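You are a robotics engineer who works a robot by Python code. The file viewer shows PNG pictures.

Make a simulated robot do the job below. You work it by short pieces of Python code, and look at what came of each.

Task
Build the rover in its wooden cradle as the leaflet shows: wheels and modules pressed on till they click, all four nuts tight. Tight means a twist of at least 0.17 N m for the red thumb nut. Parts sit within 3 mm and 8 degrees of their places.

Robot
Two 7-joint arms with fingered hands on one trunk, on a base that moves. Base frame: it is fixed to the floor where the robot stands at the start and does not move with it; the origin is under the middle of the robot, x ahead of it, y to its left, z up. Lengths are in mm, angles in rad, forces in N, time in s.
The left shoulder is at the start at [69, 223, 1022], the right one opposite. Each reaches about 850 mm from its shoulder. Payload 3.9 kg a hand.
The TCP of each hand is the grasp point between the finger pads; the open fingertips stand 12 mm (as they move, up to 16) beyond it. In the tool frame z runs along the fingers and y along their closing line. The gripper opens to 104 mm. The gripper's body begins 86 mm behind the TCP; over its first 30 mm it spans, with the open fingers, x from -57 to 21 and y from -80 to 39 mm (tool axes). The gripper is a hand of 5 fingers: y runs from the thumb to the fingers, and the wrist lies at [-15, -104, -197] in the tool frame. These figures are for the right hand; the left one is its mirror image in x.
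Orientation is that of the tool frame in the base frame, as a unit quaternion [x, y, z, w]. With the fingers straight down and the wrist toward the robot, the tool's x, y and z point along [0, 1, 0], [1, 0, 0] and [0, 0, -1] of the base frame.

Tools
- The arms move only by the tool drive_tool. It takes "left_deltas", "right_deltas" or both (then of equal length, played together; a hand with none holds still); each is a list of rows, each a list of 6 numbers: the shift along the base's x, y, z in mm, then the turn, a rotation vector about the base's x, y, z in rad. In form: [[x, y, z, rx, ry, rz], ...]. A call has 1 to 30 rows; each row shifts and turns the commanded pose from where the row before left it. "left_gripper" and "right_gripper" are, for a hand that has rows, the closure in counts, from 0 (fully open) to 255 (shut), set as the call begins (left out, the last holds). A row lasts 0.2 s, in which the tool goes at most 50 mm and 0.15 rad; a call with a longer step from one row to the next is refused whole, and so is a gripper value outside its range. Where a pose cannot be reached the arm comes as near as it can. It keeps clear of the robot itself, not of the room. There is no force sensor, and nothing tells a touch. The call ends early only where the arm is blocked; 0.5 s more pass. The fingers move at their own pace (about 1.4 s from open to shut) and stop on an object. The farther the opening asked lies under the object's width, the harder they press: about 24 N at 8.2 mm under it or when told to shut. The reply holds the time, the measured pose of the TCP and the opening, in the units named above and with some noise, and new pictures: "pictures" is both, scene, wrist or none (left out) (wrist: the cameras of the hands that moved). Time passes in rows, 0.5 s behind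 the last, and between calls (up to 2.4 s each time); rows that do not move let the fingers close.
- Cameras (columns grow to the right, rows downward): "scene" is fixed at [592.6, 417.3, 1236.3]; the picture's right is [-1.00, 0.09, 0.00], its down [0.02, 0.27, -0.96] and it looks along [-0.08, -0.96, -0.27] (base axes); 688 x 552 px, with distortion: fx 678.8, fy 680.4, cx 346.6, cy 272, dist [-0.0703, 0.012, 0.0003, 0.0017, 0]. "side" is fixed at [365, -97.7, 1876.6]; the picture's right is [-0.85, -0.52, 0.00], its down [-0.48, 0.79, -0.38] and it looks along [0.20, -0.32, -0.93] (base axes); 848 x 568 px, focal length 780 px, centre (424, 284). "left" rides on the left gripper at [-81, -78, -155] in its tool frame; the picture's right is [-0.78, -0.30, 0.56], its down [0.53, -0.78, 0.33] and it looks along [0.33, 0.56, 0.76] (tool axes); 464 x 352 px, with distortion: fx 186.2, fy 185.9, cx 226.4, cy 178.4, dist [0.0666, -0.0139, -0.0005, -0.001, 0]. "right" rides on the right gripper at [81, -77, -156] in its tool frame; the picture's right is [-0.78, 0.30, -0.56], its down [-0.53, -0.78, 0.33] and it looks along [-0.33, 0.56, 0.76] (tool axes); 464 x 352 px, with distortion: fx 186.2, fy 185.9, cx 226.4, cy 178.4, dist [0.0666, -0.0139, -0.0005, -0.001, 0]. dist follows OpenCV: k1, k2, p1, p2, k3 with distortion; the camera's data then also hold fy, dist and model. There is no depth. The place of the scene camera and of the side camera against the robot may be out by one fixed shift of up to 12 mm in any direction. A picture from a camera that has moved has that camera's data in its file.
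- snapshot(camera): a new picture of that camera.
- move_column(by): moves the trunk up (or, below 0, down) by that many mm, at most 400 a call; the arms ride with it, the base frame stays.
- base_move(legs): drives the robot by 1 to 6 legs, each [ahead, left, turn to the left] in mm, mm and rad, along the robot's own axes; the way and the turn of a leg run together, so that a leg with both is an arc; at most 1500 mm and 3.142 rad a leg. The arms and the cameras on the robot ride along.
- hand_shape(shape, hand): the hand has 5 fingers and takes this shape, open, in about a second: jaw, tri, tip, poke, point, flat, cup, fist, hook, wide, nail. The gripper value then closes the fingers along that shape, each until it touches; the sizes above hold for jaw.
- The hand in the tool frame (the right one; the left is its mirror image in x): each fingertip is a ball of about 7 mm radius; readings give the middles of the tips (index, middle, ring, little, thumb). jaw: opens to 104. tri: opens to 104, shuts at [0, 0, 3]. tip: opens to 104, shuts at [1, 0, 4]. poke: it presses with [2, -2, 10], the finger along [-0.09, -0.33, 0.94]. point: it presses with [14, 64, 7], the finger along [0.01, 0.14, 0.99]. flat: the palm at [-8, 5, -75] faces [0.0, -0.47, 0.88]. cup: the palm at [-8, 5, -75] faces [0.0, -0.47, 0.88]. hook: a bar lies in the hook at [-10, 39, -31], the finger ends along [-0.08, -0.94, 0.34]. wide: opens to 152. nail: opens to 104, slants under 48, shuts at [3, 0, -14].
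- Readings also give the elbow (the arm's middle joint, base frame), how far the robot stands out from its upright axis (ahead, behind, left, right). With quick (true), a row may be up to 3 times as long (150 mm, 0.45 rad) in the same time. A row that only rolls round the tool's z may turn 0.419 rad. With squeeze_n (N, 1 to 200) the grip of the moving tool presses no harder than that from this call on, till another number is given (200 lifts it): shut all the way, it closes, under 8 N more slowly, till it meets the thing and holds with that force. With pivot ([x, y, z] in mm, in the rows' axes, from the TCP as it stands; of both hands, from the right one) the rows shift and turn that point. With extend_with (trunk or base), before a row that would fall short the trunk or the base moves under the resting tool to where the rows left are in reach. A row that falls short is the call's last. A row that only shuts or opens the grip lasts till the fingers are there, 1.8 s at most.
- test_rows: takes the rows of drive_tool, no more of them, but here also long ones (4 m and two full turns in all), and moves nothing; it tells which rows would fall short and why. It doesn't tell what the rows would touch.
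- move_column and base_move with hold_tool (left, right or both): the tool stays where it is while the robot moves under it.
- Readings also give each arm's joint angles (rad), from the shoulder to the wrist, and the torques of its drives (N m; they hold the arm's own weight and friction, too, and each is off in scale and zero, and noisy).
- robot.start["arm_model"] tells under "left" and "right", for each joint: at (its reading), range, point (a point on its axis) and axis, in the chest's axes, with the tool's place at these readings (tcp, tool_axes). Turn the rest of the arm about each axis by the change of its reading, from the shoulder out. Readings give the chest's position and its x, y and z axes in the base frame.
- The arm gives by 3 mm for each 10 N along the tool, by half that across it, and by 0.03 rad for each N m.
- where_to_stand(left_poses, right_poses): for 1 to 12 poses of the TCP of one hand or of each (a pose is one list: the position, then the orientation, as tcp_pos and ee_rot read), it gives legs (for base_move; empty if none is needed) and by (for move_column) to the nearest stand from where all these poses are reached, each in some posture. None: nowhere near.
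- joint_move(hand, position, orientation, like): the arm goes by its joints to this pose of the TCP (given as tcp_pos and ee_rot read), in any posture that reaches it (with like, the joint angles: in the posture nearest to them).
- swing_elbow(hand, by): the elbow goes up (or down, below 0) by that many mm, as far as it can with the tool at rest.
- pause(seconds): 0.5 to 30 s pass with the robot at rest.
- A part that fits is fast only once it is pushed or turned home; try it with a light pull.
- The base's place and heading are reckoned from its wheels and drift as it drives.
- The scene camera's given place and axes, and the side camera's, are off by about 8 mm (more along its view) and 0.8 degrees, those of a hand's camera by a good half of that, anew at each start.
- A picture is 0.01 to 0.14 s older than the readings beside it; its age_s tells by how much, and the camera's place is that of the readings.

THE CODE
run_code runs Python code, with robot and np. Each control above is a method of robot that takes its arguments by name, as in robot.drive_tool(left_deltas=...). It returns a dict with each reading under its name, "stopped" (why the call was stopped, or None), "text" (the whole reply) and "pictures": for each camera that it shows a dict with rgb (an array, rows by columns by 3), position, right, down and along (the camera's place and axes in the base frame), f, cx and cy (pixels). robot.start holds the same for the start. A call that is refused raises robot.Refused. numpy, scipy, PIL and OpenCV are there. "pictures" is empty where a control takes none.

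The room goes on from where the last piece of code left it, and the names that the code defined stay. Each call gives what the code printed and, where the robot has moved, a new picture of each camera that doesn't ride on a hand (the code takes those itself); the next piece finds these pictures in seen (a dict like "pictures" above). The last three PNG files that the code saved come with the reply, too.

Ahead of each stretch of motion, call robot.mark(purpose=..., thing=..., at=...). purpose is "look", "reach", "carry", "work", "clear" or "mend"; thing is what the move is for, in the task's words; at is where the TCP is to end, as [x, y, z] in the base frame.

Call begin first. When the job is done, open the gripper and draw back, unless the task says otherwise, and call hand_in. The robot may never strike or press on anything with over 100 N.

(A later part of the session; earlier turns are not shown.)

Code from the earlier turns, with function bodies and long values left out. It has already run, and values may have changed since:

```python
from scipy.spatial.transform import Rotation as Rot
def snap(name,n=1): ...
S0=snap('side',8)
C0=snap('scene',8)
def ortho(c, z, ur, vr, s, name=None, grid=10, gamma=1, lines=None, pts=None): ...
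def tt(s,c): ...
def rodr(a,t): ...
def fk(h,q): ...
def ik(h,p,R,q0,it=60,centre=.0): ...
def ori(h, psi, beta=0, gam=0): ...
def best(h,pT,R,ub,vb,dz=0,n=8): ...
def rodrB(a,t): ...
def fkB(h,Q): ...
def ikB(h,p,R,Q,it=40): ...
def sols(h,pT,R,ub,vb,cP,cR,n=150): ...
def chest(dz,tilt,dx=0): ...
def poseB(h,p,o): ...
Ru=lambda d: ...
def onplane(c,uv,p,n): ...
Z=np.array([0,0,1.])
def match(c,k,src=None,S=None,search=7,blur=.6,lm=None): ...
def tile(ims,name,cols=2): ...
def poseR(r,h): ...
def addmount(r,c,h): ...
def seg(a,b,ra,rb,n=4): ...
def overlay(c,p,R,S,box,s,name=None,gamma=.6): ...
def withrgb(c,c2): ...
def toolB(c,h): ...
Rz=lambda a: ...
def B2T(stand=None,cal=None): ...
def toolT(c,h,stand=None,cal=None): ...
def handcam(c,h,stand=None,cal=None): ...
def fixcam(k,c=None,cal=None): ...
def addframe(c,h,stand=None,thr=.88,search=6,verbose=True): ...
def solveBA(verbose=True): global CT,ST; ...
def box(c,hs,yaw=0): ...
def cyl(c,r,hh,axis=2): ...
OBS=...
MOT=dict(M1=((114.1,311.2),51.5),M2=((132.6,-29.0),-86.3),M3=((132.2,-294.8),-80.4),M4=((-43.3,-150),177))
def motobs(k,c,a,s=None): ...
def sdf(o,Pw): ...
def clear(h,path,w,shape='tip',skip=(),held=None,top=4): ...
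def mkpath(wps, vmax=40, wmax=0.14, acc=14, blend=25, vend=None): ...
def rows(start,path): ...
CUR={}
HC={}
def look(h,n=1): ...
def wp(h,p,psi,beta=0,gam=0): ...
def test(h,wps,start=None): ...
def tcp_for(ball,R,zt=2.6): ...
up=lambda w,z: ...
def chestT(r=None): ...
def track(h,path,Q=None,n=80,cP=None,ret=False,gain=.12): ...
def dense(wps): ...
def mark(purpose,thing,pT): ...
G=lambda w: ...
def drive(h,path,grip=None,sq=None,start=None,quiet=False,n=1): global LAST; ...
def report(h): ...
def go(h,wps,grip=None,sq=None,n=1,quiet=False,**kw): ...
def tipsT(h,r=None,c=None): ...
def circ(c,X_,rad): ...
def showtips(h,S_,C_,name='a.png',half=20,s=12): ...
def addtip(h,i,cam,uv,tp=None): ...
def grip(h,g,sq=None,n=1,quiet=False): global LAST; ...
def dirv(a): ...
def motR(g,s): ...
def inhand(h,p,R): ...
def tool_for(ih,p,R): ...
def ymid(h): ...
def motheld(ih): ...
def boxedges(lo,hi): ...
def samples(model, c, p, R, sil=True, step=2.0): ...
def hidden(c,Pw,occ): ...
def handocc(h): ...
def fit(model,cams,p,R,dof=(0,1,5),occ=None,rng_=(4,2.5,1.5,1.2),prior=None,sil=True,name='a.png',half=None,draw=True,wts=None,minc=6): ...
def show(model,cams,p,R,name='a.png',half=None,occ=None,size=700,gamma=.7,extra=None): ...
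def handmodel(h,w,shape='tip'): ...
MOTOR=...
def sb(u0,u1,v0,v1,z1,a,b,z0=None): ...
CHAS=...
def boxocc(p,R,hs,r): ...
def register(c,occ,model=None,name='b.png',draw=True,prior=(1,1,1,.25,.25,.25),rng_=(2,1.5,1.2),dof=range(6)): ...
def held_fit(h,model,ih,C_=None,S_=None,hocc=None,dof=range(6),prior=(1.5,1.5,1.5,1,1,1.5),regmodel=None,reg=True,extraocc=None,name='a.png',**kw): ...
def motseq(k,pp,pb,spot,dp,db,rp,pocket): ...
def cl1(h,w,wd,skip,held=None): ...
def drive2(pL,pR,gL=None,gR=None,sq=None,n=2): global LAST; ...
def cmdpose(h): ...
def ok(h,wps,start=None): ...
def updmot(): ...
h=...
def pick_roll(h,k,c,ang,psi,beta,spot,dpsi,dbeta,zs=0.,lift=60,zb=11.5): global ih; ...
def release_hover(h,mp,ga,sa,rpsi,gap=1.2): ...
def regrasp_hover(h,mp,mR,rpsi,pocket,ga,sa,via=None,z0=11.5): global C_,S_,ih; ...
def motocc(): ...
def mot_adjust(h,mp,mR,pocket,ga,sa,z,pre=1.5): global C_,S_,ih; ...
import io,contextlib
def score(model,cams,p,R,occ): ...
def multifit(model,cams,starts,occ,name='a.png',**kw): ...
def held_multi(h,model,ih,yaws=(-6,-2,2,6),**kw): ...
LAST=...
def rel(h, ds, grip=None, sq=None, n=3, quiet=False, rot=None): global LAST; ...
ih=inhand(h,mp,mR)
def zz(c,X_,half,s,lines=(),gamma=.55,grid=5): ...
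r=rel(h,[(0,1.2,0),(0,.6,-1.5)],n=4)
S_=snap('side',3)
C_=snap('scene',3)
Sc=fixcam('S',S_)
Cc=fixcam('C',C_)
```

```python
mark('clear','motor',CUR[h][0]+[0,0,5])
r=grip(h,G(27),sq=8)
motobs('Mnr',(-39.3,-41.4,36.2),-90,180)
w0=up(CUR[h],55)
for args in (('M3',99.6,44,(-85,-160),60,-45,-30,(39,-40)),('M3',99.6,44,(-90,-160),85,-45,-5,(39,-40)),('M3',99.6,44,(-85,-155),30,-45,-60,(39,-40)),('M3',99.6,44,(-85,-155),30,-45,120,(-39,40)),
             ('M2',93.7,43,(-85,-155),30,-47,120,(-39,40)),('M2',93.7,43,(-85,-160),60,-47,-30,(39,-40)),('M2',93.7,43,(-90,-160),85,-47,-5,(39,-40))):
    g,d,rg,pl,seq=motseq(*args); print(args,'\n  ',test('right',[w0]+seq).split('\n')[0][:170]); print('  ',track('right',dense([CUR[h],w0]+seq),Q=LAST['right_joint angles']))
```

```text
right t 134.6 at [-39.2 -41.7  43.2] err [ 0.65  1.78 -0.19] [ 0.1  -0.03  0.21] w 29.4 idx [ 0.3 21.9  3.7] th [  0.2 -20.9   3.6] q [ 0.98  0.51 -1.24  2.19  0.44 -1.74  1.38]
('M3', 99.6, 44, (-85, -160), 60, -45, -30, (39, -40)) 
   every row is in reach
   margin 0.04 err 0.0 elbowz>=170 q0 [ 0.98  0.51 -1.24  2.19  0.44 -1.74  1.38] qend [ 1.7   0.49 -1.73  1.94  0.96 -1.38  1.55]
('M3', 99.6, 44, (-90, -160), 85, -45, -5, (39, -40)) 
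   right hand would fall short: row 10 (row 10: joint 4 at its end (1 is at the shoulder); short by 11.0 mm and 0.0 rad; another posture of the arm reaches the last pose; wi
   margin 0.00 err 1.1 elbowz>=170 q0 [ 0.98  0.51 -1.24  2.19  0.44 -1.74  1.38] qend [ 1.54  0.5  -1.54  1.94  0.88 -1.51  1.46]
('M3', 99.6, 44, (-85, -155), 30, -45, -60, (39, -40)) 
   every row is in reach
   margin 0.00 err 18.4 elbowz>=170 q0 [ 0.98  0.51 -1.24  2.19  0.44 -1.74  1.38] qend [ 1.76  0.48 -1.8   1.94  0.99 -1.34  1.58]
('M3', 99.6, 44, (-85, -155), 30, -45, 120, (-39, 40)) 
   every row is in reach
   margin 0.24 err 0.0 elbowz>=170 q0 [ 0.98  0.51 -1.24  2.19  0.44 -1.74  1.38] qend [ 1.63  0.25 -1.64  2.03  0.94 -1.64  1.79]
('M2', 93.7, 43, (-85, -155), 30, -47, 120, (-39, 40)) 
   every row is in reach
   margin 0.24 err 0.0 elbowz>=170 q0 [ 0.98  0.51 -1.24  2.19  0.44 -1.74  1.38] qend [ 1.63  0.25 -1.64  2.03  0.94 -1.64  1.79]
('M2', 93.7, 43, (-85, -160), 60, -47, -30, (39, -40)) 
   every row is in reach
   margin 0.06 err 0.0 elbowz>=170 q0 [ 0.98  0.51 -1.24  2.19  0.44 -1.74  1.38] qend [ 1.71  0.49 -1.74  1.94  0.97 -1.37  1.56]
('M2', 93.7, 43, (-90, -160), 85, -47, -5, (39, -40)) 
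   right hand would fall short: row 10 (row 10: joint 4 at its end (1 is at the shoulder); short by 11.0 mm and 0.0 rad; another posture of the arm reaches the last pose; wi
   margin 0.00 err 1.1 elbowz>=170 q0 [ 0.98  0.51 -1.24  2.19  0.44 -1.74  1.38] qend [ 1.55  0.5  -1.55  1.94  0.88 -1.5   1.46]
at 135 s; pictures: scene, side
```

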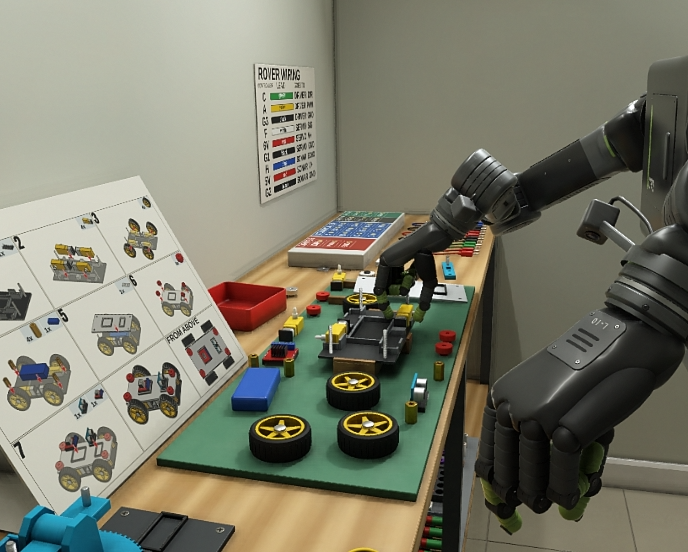

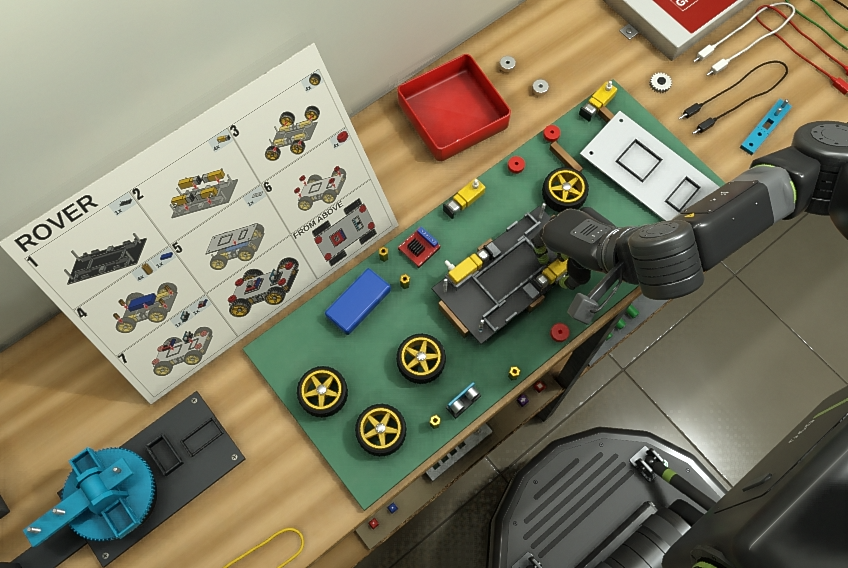

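```python
updmot(); MP={}
for k in ('M2','M3'):
    p,R=fit(MOTOR,[fixcam('S',S0),fixcam('C',C0)],(*MOT[k][0],9.5),motR(dirv(MOT[k][1]),Z),draw=False,rng_=(1.5,1.2,1.2),sil=False,wts=(1,.3)); MP[k]=(p,np.degrees(np.arctan2(R[1,0],R[0,0]))); print(MP[k])
g=tcp_for((*MP['M2'][0][:2],11.5),ori(h,MP['M2'][1]+180,43),3.5)
sq_=[up(CUR[h],60),up(g,95),up(g,30)]; pa=mkpath([CUR[h]]+sq_); print(len(pa),clear(h,pa[3:]+[g],80,skip=('M2',),top=6))
if ok(h,sq_):
    mark('reach','motor',g[0]); drive(h,pa[:2]); 
```

```text
fit [133.79 -29.57   9.5 ] shift [ 0.67 -0.24  0.  ] rot [ 0.    0.   -0.38] n [251, 224] med 0.4
(array([133.79, -29.57,   9.5 ]), np.float64(-86.68487383191528))
fit [ 132.72 -297.12    9.5 ] shift [-0.01 -0.89  0.  ] rot [ 0.    0.   -0.81] n [240, 233] med 0.41
(array([ 132.72, -297.12,    9.5 ]), np.float64(-81.21080009552094))
19 [(4.6, 'mat', 'tip', 16), (12.5, 'studD', 'cam', 16), (12.6, 'table', 'tip', 16), (12.9, 'M2s', 'tip', 16), (20.0, 'Mfl', 'fin', 16), (21.2, 'studC', 'palm', 16)]
right t 135.7 at [-39.  -41.4  81.8] err [ 0.19  0.24 -1.57] [-0.09  0.14 -0.17] w 24.6 idx [ 0.  21.8  4.3] th [  0.2 -20.9   3.6] q [ 1.05  0.48 -1.18  2.22  0.54 -1.83  1.38]
at 136 s; pictures: scene, side
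```

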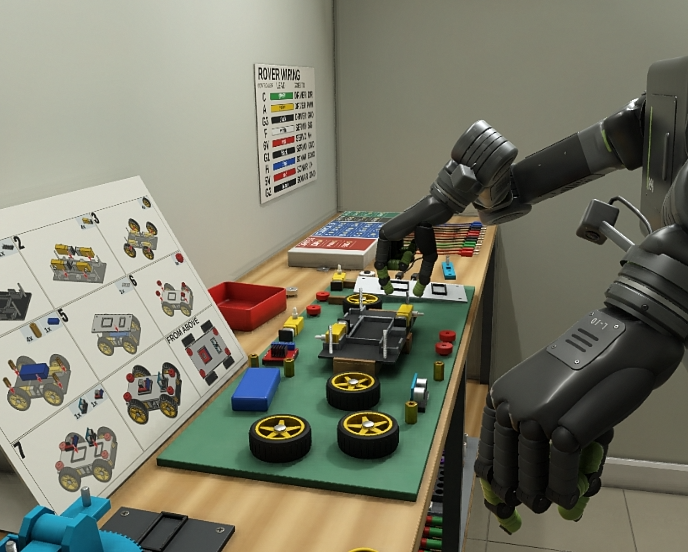

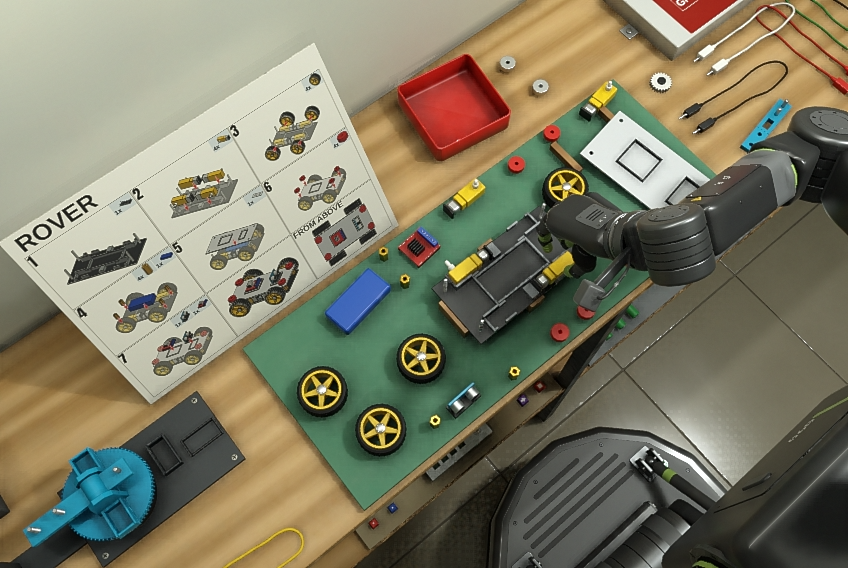

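```python
sq_=[up(g,95),up(g,30)]
drive(h,mkpath([CUR[h]]+sq_),grip=G(80),n=2)
res_=pick_roll(h,'M2',MP['M2'][0][:2],MP['M2'][1],MP['M2'][1]+180,43,(-85,-155),30,-47,lift=85,zs=.5)
S_=snap('side',3); C_=snap('scene',3)
mp,mR=held_fit(h,MOTOR,ih,C_,S_,reg=False); print(mR.round(3),res_)
```

```text
right t 139.4 at [133.  -31.1  45.8] err [ 1.61 -1.42  1.72] [ 0.08 -0.27  0.17] w 80.3 idx [-0.1 46.9  3.2] th [ -0.1 -48.2   2.8] q [ 1.36  0.63 -1.63  1.65  1.06 -0.46 -0.64]
right t 140.6 at [129.5 -28.9  14.6] err [-1.92  0.83  0.51] [-0.21  0.07  0.07] w 80.3 idx [-0.1 46.9  3.2] th [ -0.1 -48.2   2.8] q [ 1.3   0.61 -1.63  1.61  1.01 -0.43 -0.63]
right t 142.1 at [129.4 -28.9  15. ] err [-2.    0.82  0.9 ] [-0.18  0.06  0.06] w 61.3 idx [ 0.2 35.8  4.7] th [ -0.3 -41.9   2.7] q [ 1.3   0.61 -1.63  1.61  1.01 -0.43 -0.63]
g,s -150.0 -60.00000000000001
[(1.5, 'mat', 'held', 19), (9.0, 'deck', 'curl', 19), (9.5, 'table', 'held', 19), (11.4, 'studC', 'held', 7), (18.9, 'deckf', 'palm', 19)]
right t 146.7 at [ -81.3 -160.    16.8] err [-1.52 -1.44 -0.08] [0.02 0.1  0.11] w 60.4 idx [ 0.2 35.8  4.7] th [  0.8 -39.9   3.4] q [ 1.02  1.24 -1.48  1.91  2.28 -0.53 -0.26]
pred [ -86.53 -156.45   12.43]
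fit [ -85.74 -157.16   12.55] shift [ 0.79 -0.72  0.12] rot [0.03 1.37 0.41] n [173, 187, 197] med 0.83
[[-0.86 -0.03  0.51]
 [-0.51  0.   -0.86]
 [ 0.02 -1.   -0.01]] (np.float64(-150.0), np.float64(-60.00000000000001))
at 147 s; pictures: scene, side, a.png
```

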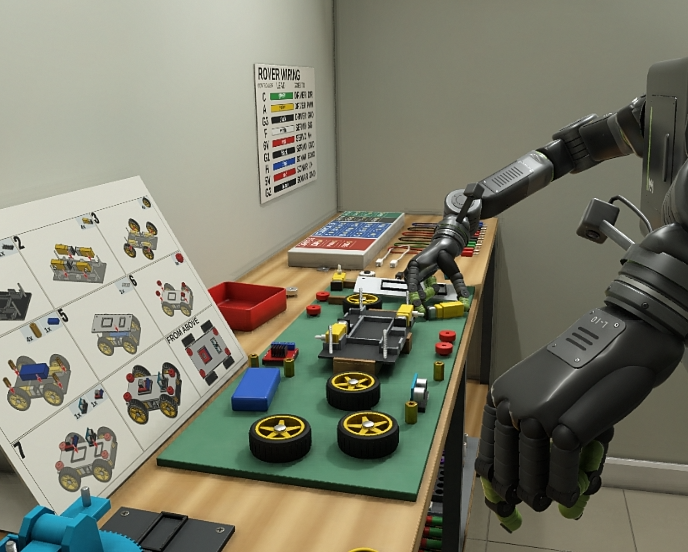

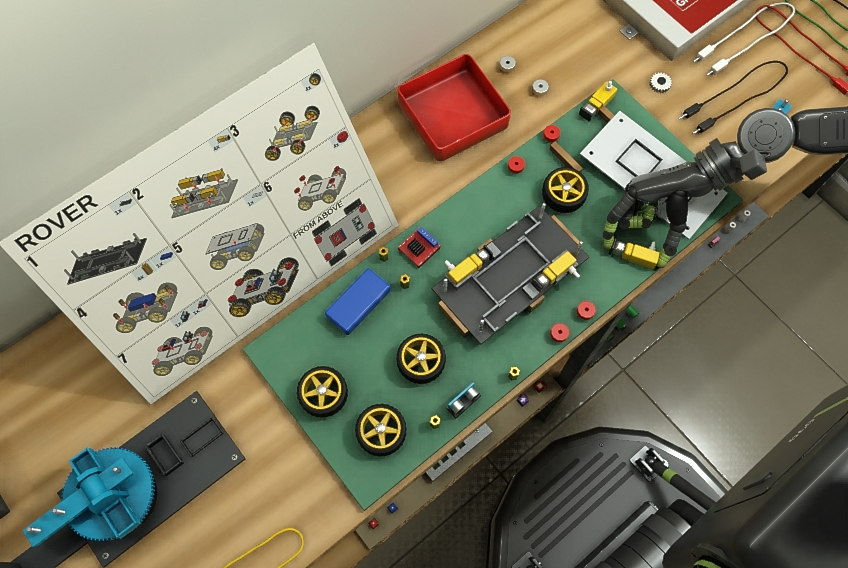

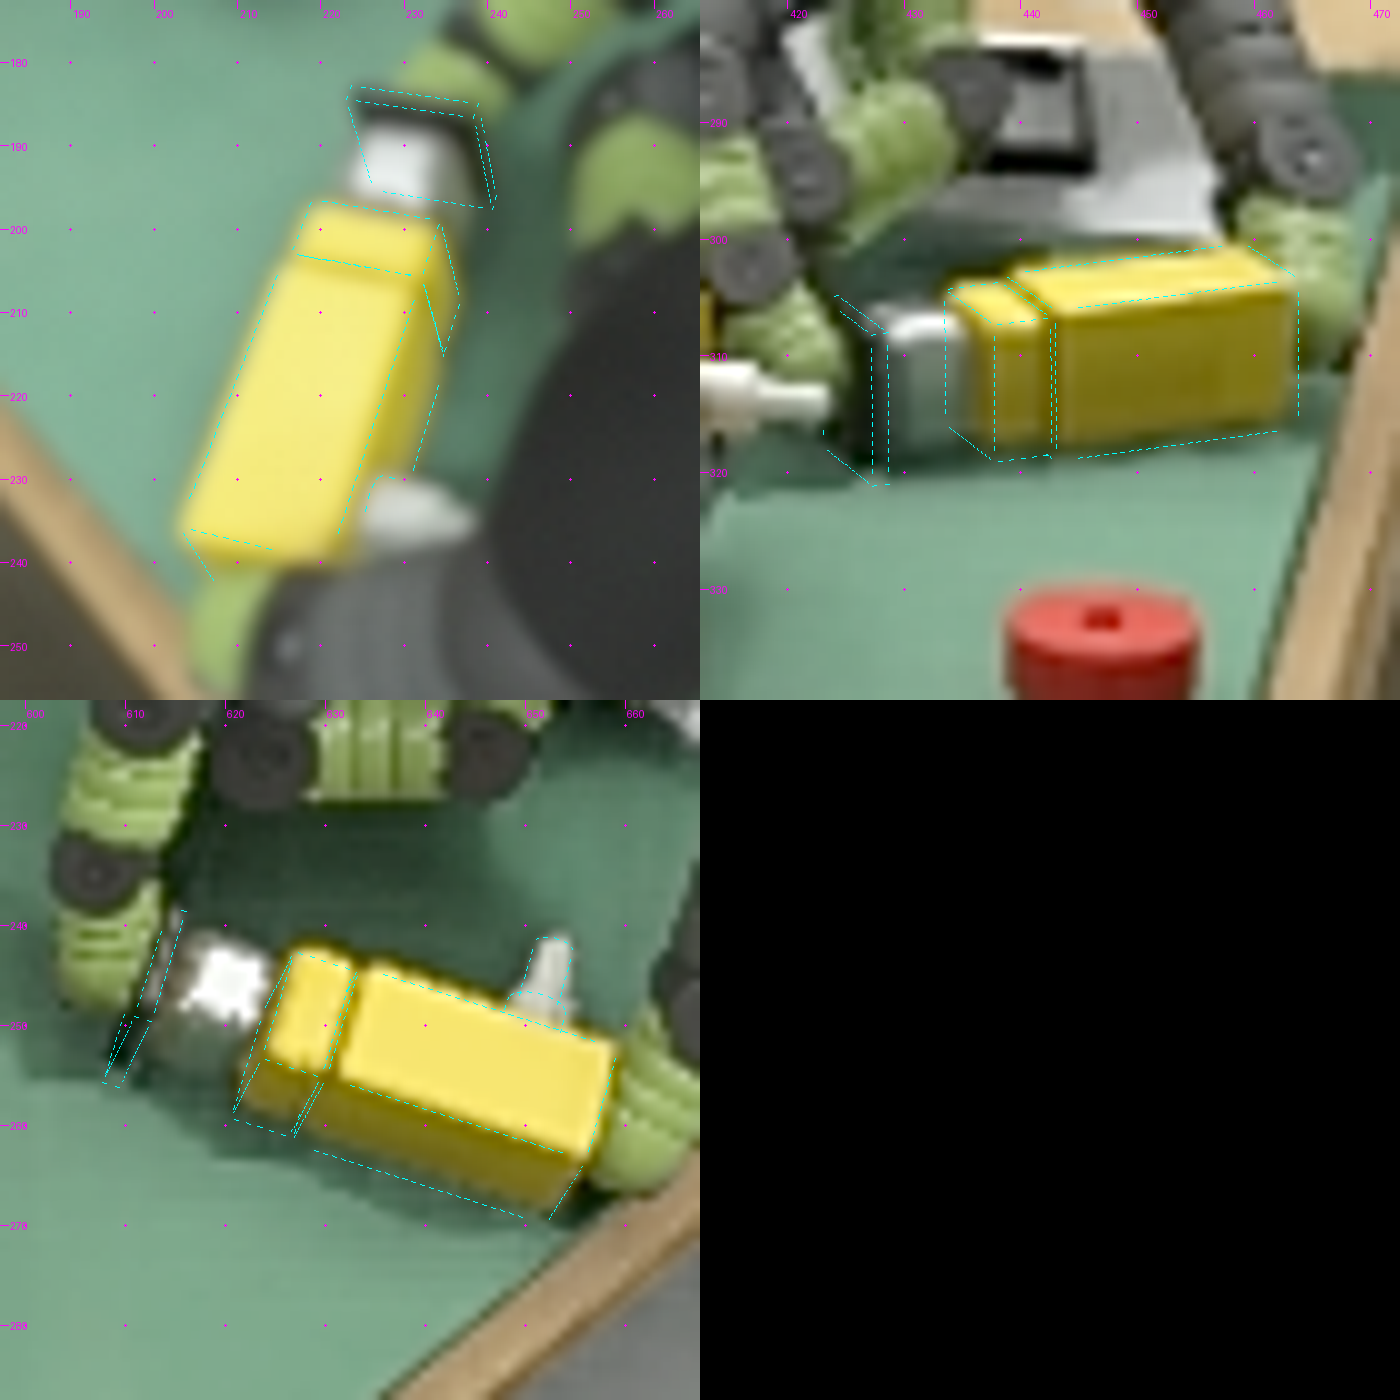

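```python
def quietly(f,*a,**k):
    with contextlib.redirect_stdout(io.StringIO()): return f(*a,**k)
def chassis(S_,C_,occ=None,model=None):
    o=[x for x in (occ,motocc()) if x is not None]; occ=np.vstack(o); out=[]
    for s_,c_ in ((S0,C0),(S_,C_)):
        out.append(quietly(fit,model or CHAS,[fixcam('S',s_),fixcam('C',c_)],np.zeros(3),np.eye(3),dof=(0,1,5),occ=occ,rng_=(1.8,1.2,1.2),draw=False))
    p=out[1][0]-out[0][0]; R=out[1][1]@out[0][1].T; print('chassis',p.round(2),np.degrees(Rot.from_matrix(R).as_rotvec()[2]).round(2),'base',out[0][0].round(2)); return p,R
CHP=chassis(S_,C_)
for k,c_,ga,sa in (('Mfl',(39.3,39.2,36.3),90,0),('Mnr',(-39.3,-41.2,36.3),-90,180)):
    p,R=fit(MOTOR,[fixcam('S',S_),fixcam('C',C_)],c_,motR(dirv(ga),dirv(sa)),dof=range(6),sil=False,rng_=(1.5,1.2,1.2),prior=(2,2,2,1,1,1),name='b.png' if k=='Mfl' else 'c.png')
mp,mR=release_hover(h,mp,-149.5,-59.5,120.5,gap=.8)
```

```text
chassis [-0.29 -0.28  0.  ] 0.37 base [-0.23 -0.11  0.  ]
fit [38.72 40.75 35.28] shift [-0.58  1.55 -1.02] rot [ 0.53 -1.1   0.32] n [230, 181] med 0.65
fit [-39.48 -42.09  35.67] shift [-0.18 -0.89 -0.63] rot [-1.11 -0.12 -0.21] n [243, 229] med 0.66
20 [(3.2, 'Mx', 'tip', 0), (14.0, 'Mxs', 'tip', 0), (18.8, 'deck', 'curl', 0), (19.7, 'mat', 'tip', 0)]
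right t 152.0 at [ -84.2 -157.3   56.5] err [ 1.59 -0.15 -0.61] [ 0.23 -0.21  0.01] w 77.7 idx [-0.2 44.8  4.1] th [  0.2 -46.3   2.6] q [ 1.29  0.94 -1.39  1.86  1.98 -1.32 -1.27]
fit [ -84.71 -159.05   11.6 ] shift [ 1.03 -1.88  0.5 ] rot [ 0.    0.   -0.38] n [236, 194, 107] med 0.79
-149.87673526326617
at 152 s; pictures: scene, side, b.png, c.png, a.png
```

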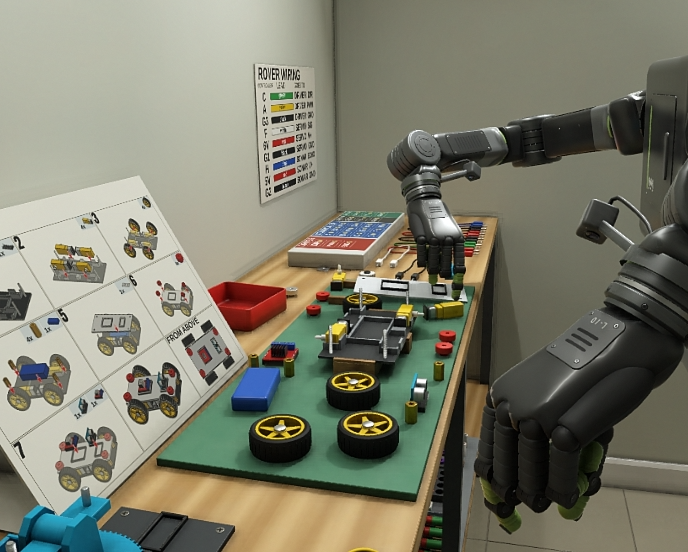

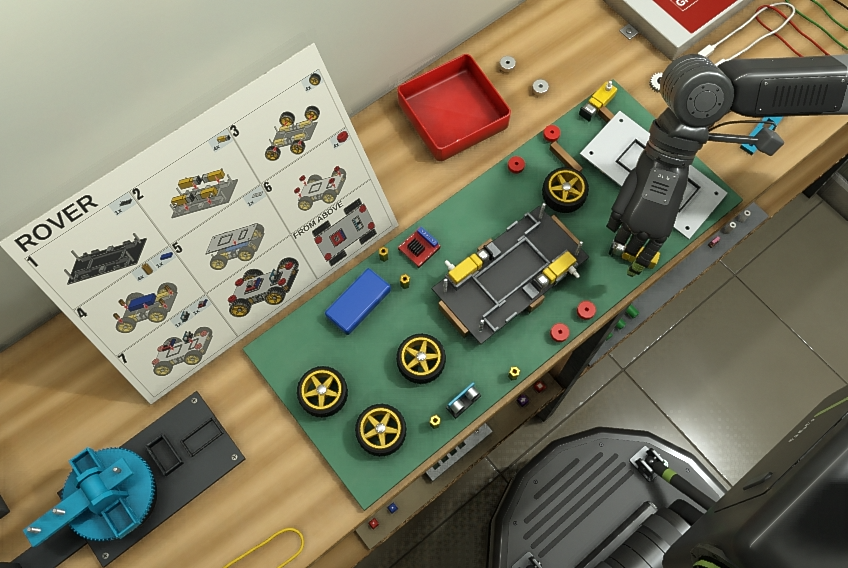

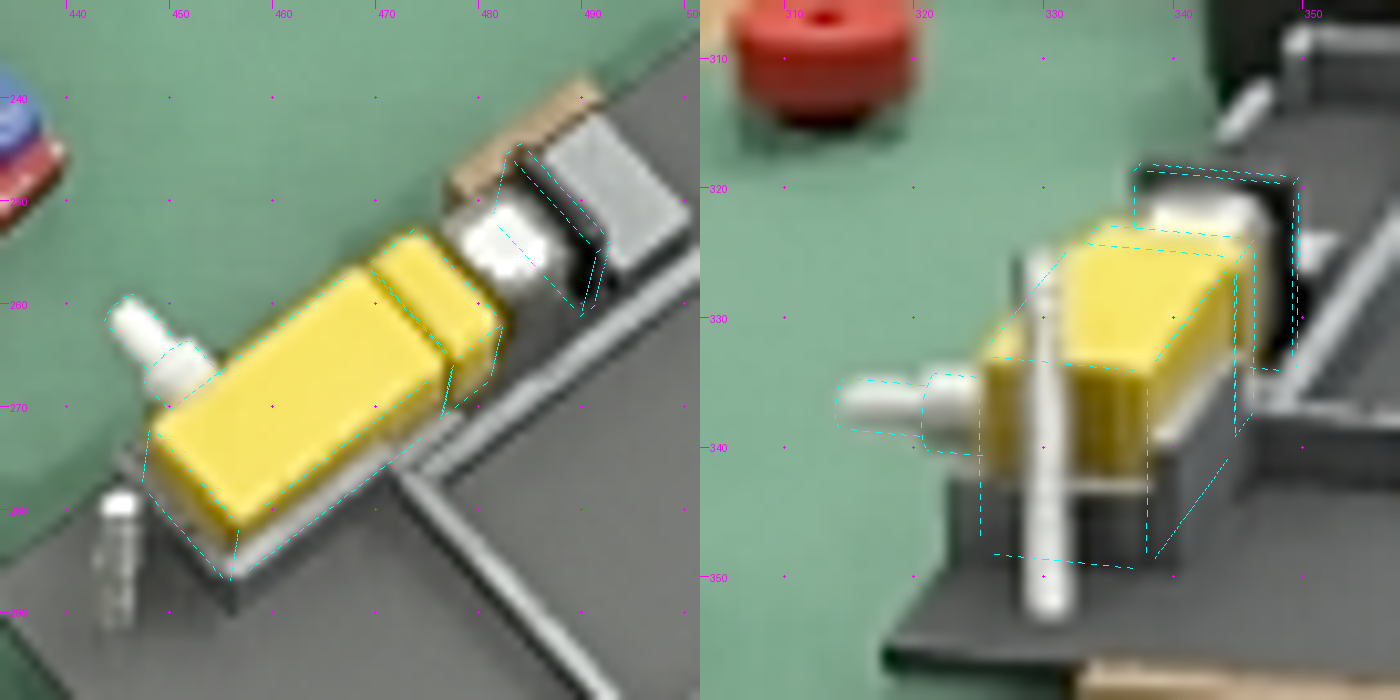

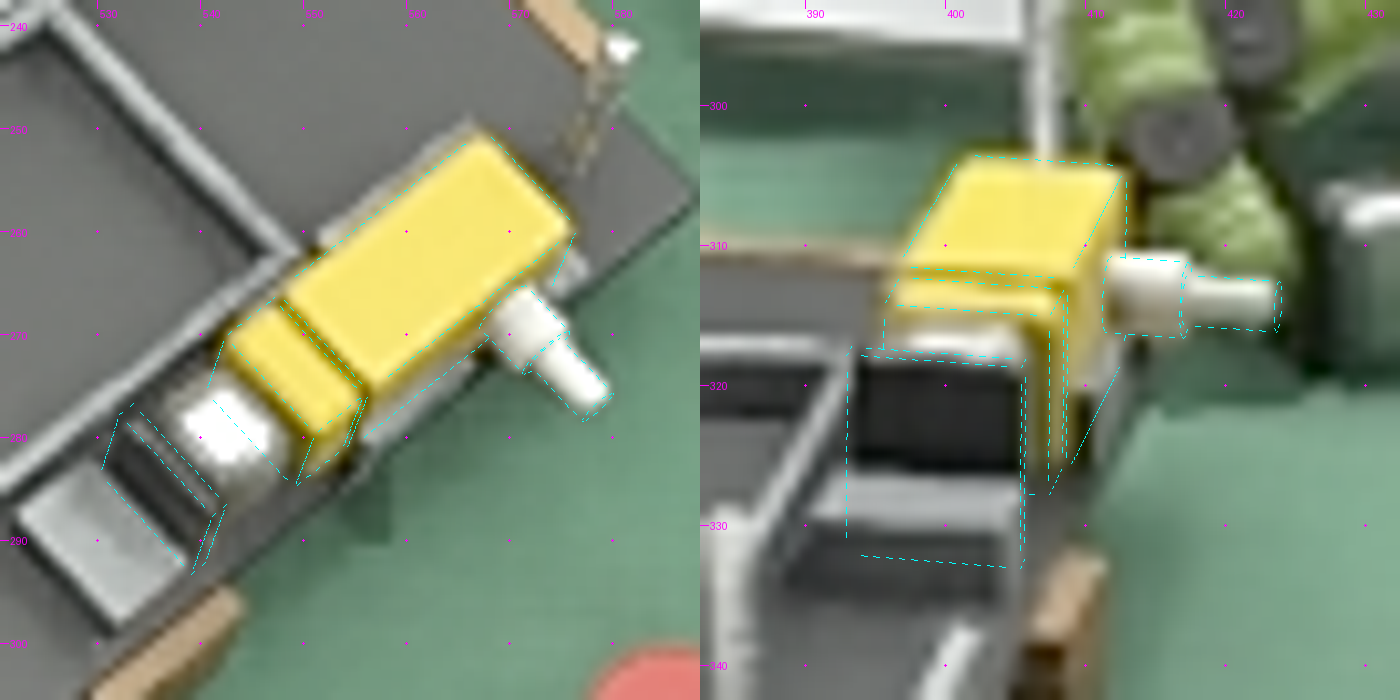

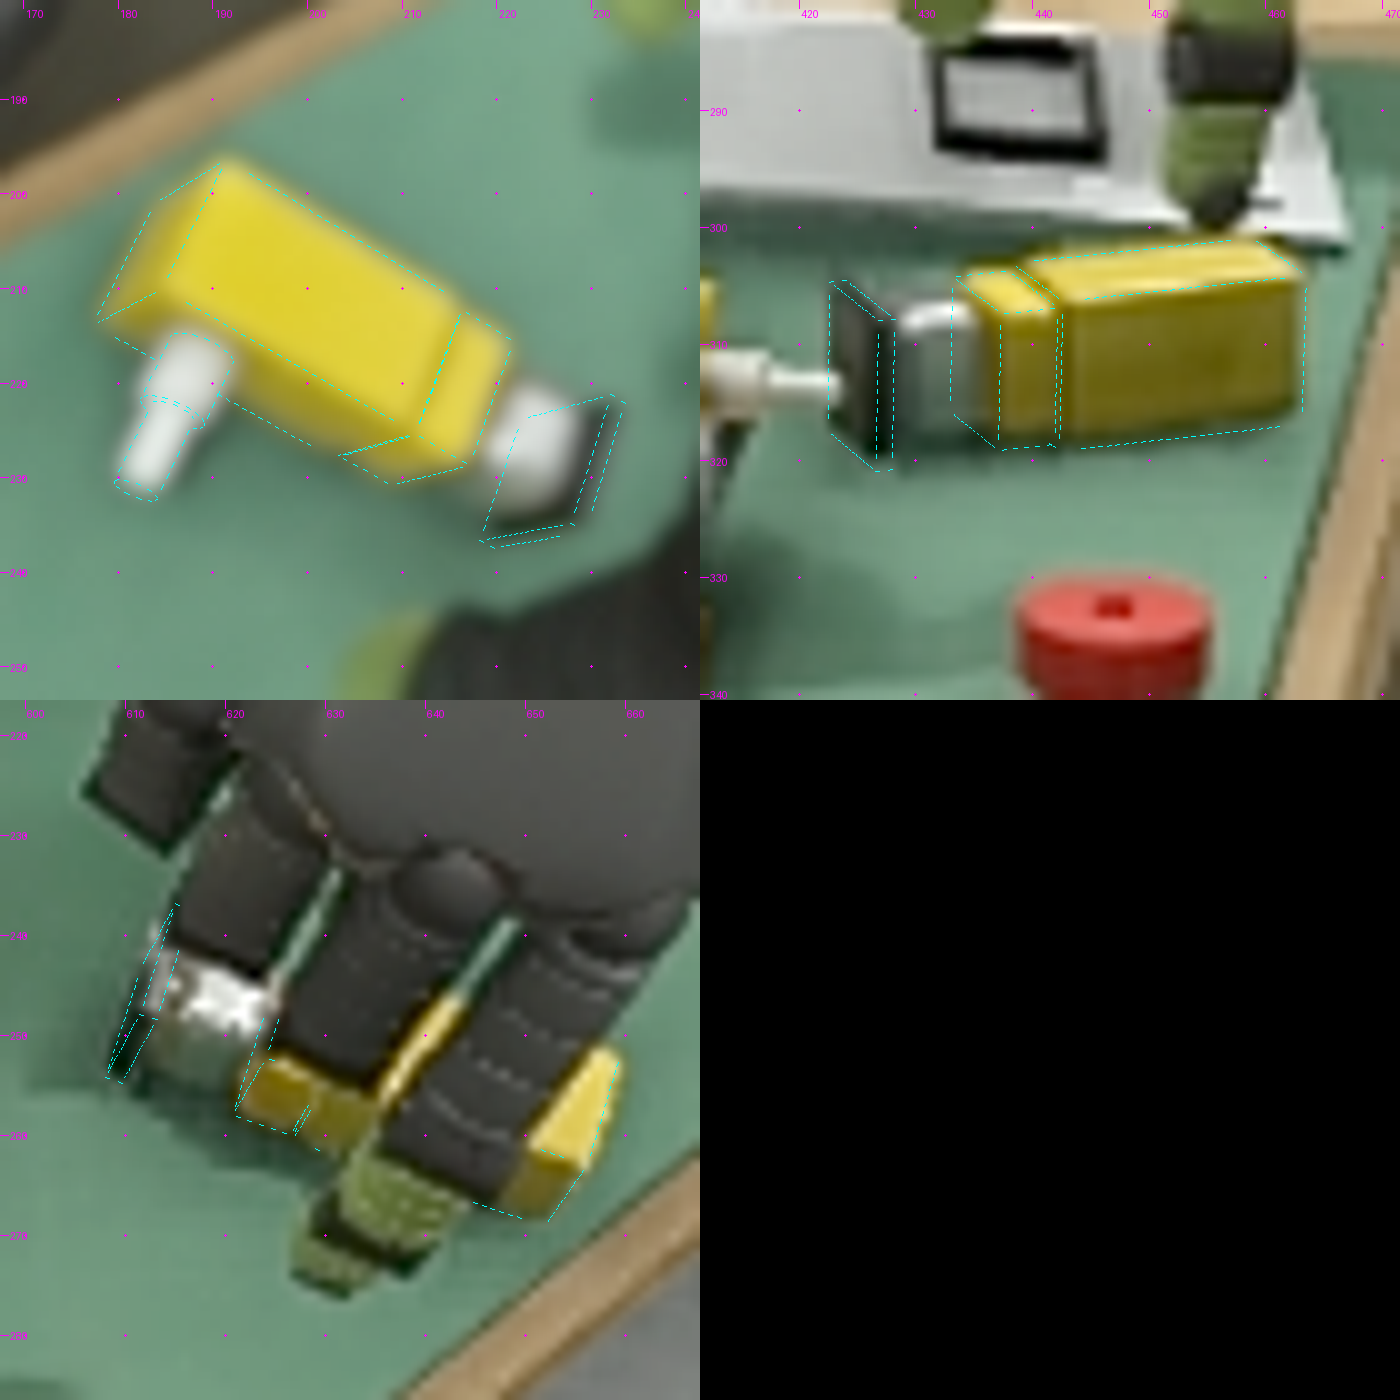

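```python
S_=snap('side',3); C_=snap('scene',3); look('right',3)
from PIL import Image
Image.fromarray(S_['rgb'].astype(np.uint8)).resize((1696,1136),Image.LANCZOS).save('a.png')
Image.fromarray(C_['rgb'].astype(np.uint8)).resize((1376,1104),Image.LANCZOS).save('b.png')
Image.fromarray(HC['right']['rgb'].astype(np.uint8)).resize((928,704),Image.LANCZOS).save('c.png')
print(CUR['right'], mp, mR, list(OBS))
```

```text
(array([ -84.15, -157.32,   56.49]), array([[-0.86, -0.51,  0.  ],
       [-0.51,  0.86,  0.  ],
       [-0.01,  0.  , -1.  ]])) [ -84.71 -159.05   11.6 ] [[-0.86  0.    0.5 ]
 [-0.5   0.   -0.86]
 [ 0.   -1.    0.  ]] ['table', 'mat', 'wall', 'leaflet', 'chassis', 'cradleA', 'cradleB', 'tray', 'kitplate', 'turret', 'kitarm', 'box', 'bat', 'drv', 'son', 'deck', 'bar1', 'bar2', 'studA', 'hwA', 'studB', 'hwB', 'studC', 'hwC', 'studD', 'hwD', 'w1', 'n1', 'sp1', 'w2', 'n2', 'sp2', 'w3', 'n3', 'sp3', 'w4', 'n4', 'sp4', 'M3', 'M3s', 'Mfl', 'Mfls', 'deckf', 'Mnr', 'Mnrs', 'Mx', 'Mxs']
at 152 s; pictures: a.png, b.png, c.png
```

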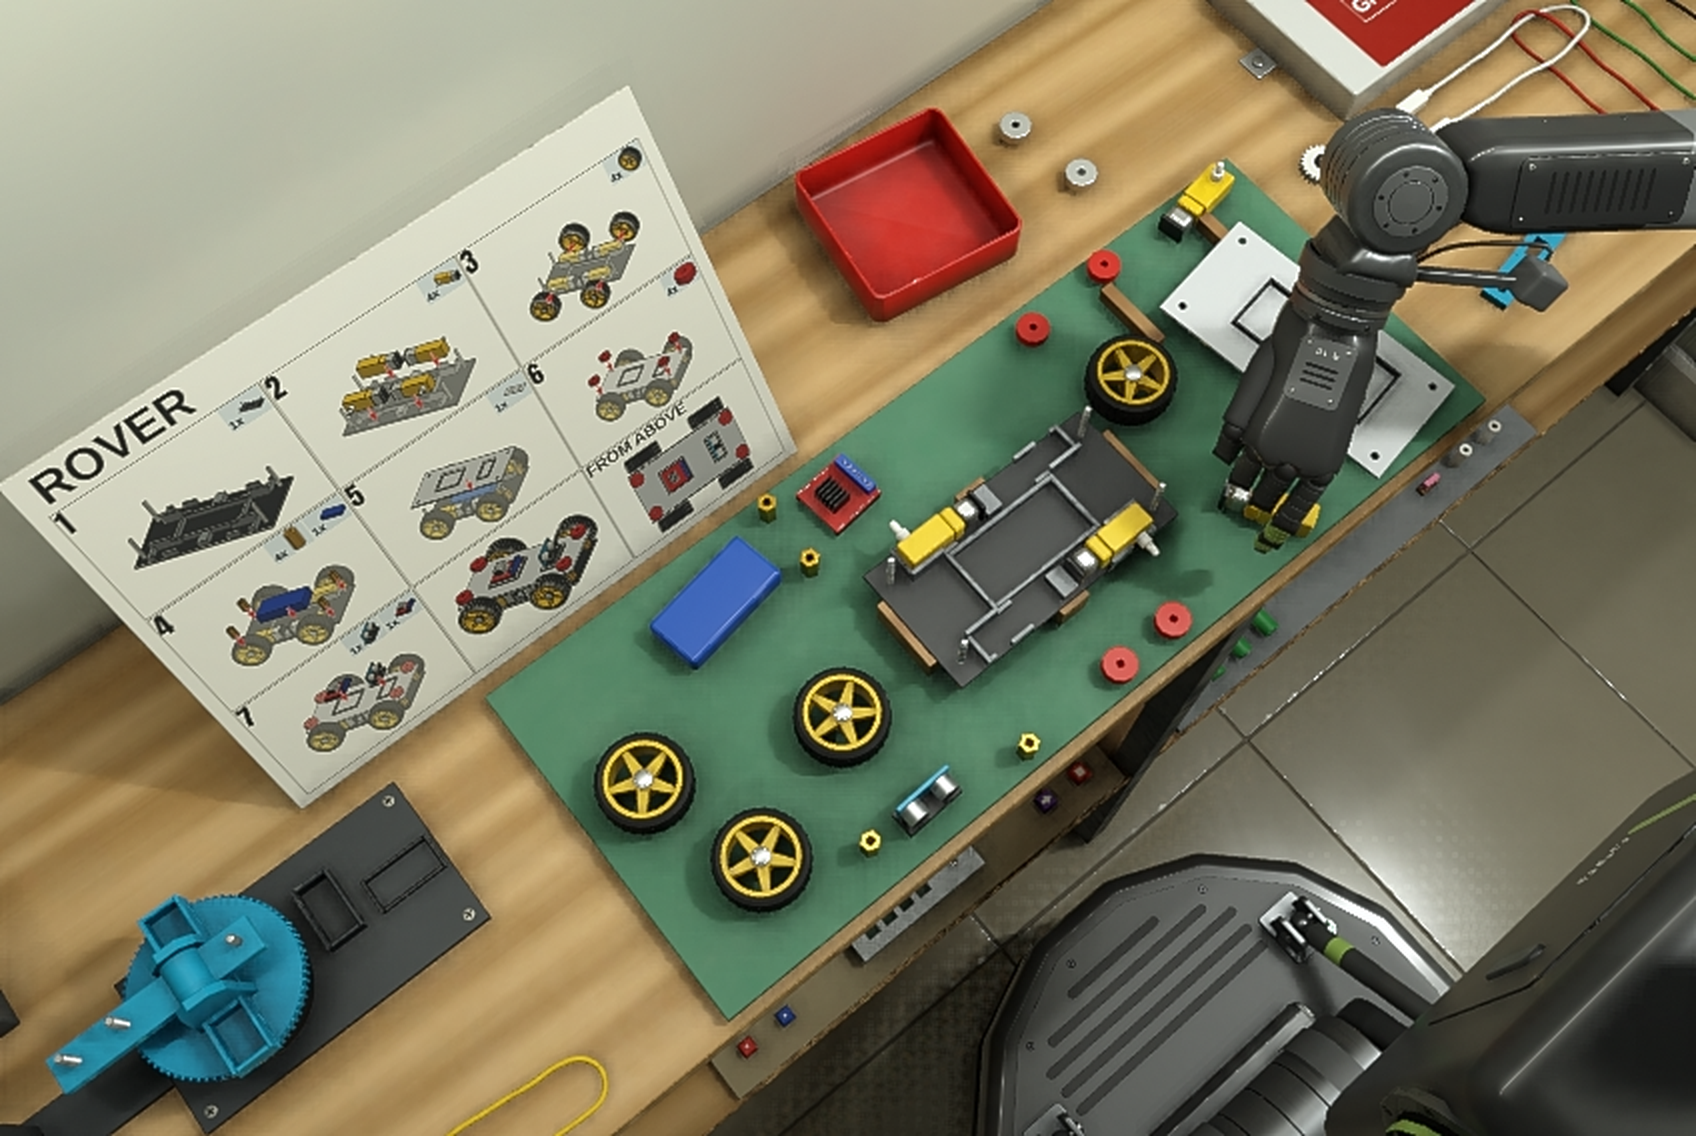

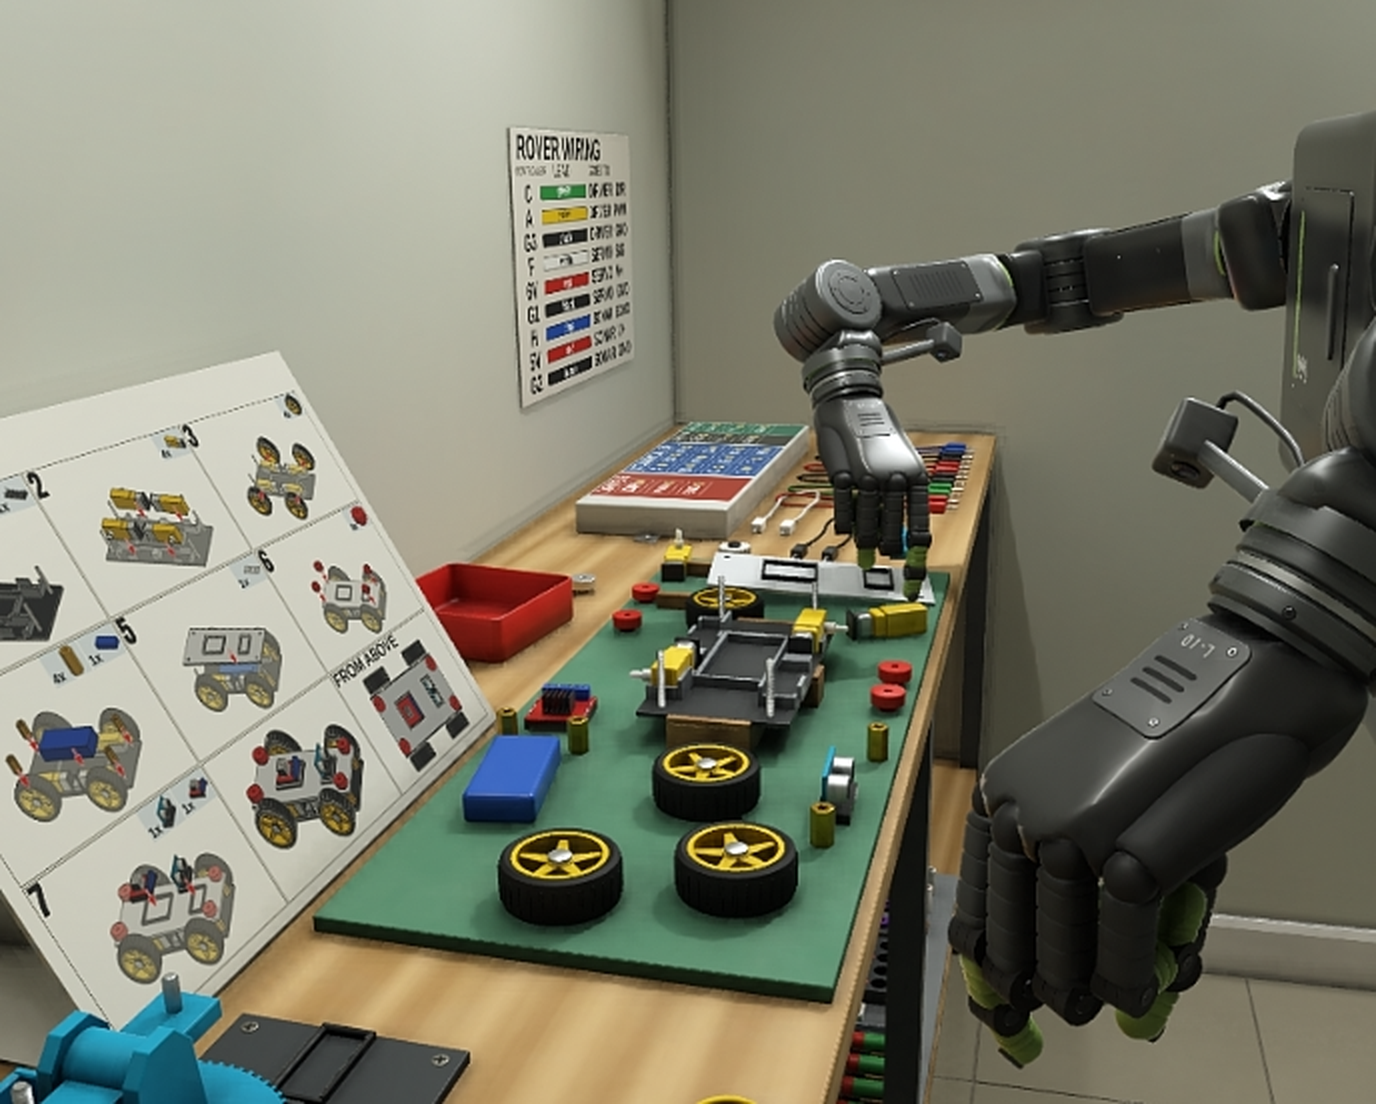

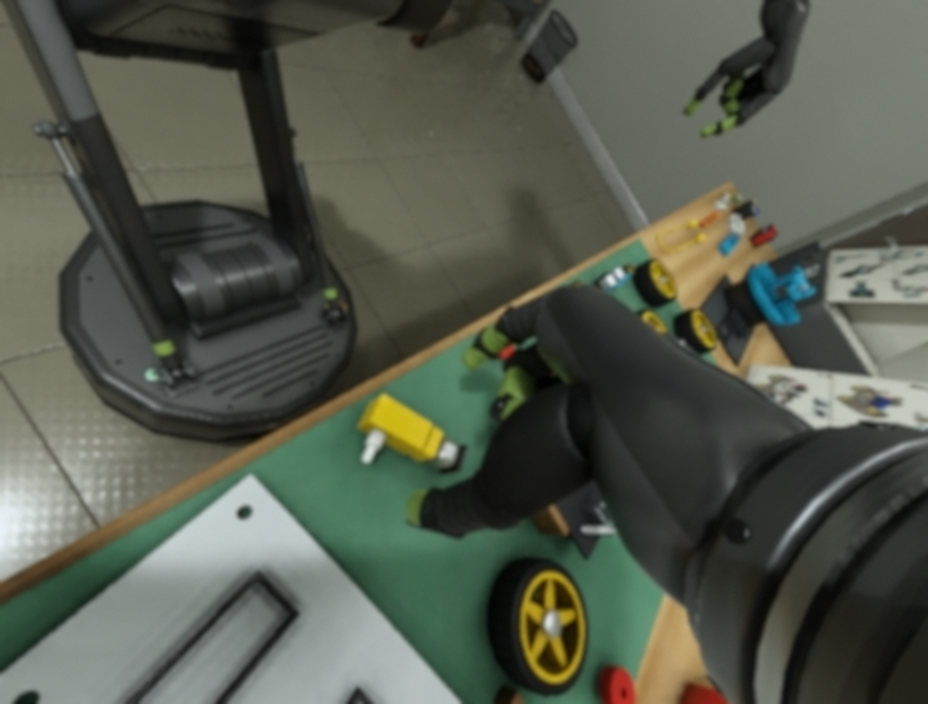

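```python
def regrasp_hover(h,mp,mR,rpsi,pocket,ga,sa,via=None,z0=11.5,sq=7):
    global ih,S_,C_
    sx=1.2 if h=='right' else -1.2; R=ori(h,rpsi)
    rg=(np.array([mp[0],mp[1],z0+6.3])-R@[sx,0,3.7],R)
    mark('reach','motor',rg[0])
    go(h,[rg],grip=G(32),acc=10); grip(h,255,sq=sq,n=2)
    OBS.pop('Mx',None); OBS.pop('Mxs',None)
    ih=inhand(h,(mp[0],mp[1],z0),mR); ih[0][1]=ymid(h)+.6; print('ih',ih[0])
    hov=tool_for(ih,(*pocket,36+17),motR(dirv(ga),dirv(sa)))
    seq=[up(CUR[h],85)]+(via or [])+[up(hov,38),hov]
    pa=mkpath([CUR[h]]+seq); cl=clear(h,pa[2:],14,held=motheld(ih),top=4); print(len(pa),cl)
    if not ok(h,seq+[up(hov,-17)]): return
    mark('carry','motor',hov[0]-[0,0,17]); drive(h,pa,n=4)
    S_=snap('side',3); C_=snap('scene',3)
    p,R=held_fit(h,MOTOR,ih,C_,S_,hocc=((33,11,9),9),extraocc=motocc(),prior=(2,2,2,2,2,3),rng_=(2.5,2,1.5,1.2,1.2)); print(R.round(3)); return p,R
# dry run of the path
R_=ori(h,120.1); rg=(np.array([mp[0],mp[1],17.8])-R_@[1.2,0,3.7],R_)
ih_=(R_.T@(np.array([mp[0],mp[1],11.5])-rg[0]),R_.T@mR)
hov=tool_for(ih_,(-39.5,40.6,53),motR(dirv(90),dirv(180)))
seq=[rg,up(rg,85),up(hov,38),hov,up(hov,-17)]
print(hov, clear(h,mkpath(seq[:-1])[2:],14,held=motheld(ih_),skip=('Mx','Mxs')), ok(h,seq))
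```

```text
(array([-39.5,  39.4,  63. ]), array([[ 0.,  1.,  0.],
       [ 1., -0.,  0.],
       [ 0.,  0., -1.]])) [(5.8, 'hwB', 'held', 18), (9.0, 'chassis', 'held', 18), (11.8, 'studB', 'held', 17), (14.6, 'cradleA', 'held', 18)] True
at 152 s; pictures: scene, side
```

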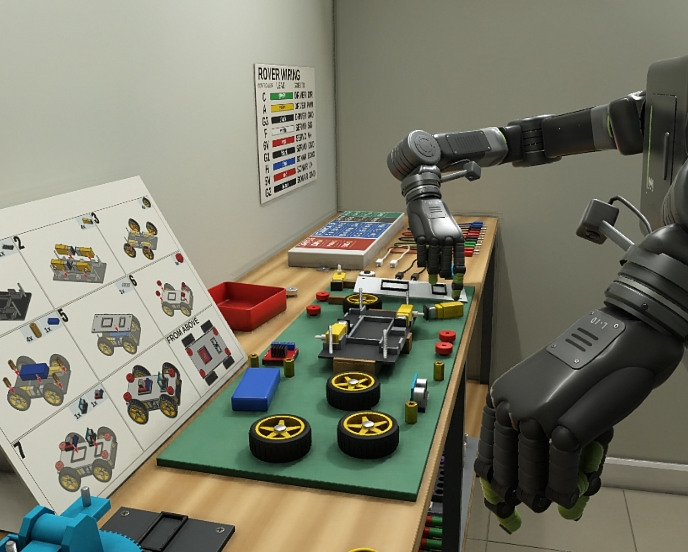

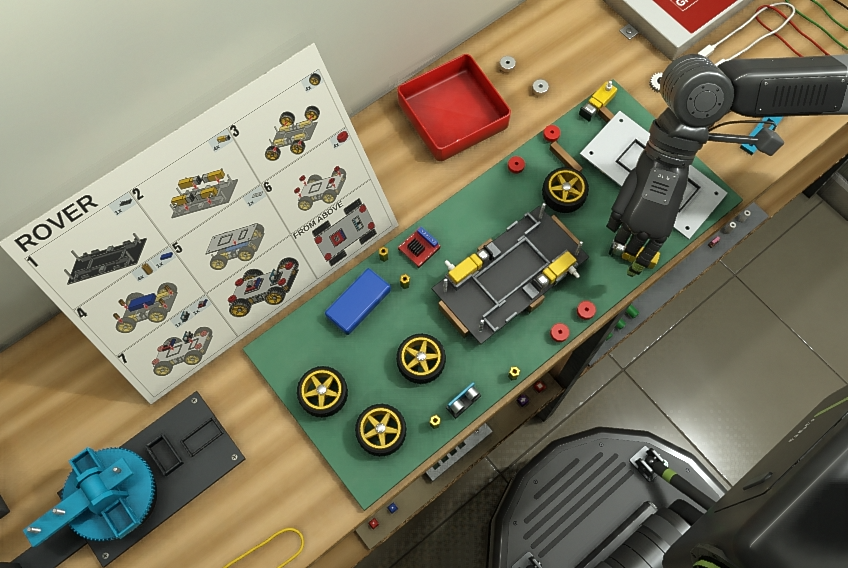

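```python
mp2,mR2=regrasp_hover(h,mp,mR,120.1,(-39.5,40.6),90,180)
```

```text
right t 153.3 at [ -82.7 -157.3   20.9] err [ 0.99  1.19 -0.63] [ 0.    0.33 -0.15] w 33.8 idx [ 1.3 18.8  3. ] th [  0.5 -21.6   1.6] q [ 1.22  0.92 -1.41  1.82  1.94 -1.28 -1.31]
right t 154.9 at [ -82.7 -157.4   21.1] err [ 1.01  1.03 -0.43] [-0.01  0.3  -0.15] w 15.8 idx [ 0.9 12.1  3.9] th [ -0.1 -17.2   2.3] q [ 1.22  0.92 -1.41  1.82  1.94 -1.28 -1.31]
ih [ 2.55 -1.6   9.58]
21 [(5.8, 'hwB', 'held', 18), (9.0, 'chassis', 'held', 18), (11.8, 'studB', 'held', 17), (14.6, 'cradleA', 'held', 18)]
right t 159.5 at [-40.2  37.3  62.2] err [-2.29 -0.73 -0.33] [ 0.15 -0.13 -0.03] w 15.7 idx [ 0.9 12.1  3.9] th [  0.2 -17.3   2.6] q [ 1.36  0.26 -1.56  2.02  0.69 -1.73  1.7 ]
pred [-41.76  39.9   52.67]
fit [ 0.1  -0.73 -1.47] shift [ 0.1  -0.73 -1.47] rot [-0.03  0.03 -0.06] n [260] med 0.79
fit [-42.43  39.76  53.62] shift [-0.67 -0.14  0.95] rot [-0.57  0.3   0.82] n [145, 161, 147] med 0.68
[[-0.01 -0.   -1.  ]
 [ 1.   -0.01 -0.01]
 [-0.01 -1.    0.  ]]
at 160 s; pictures: scene, side, a.png
```

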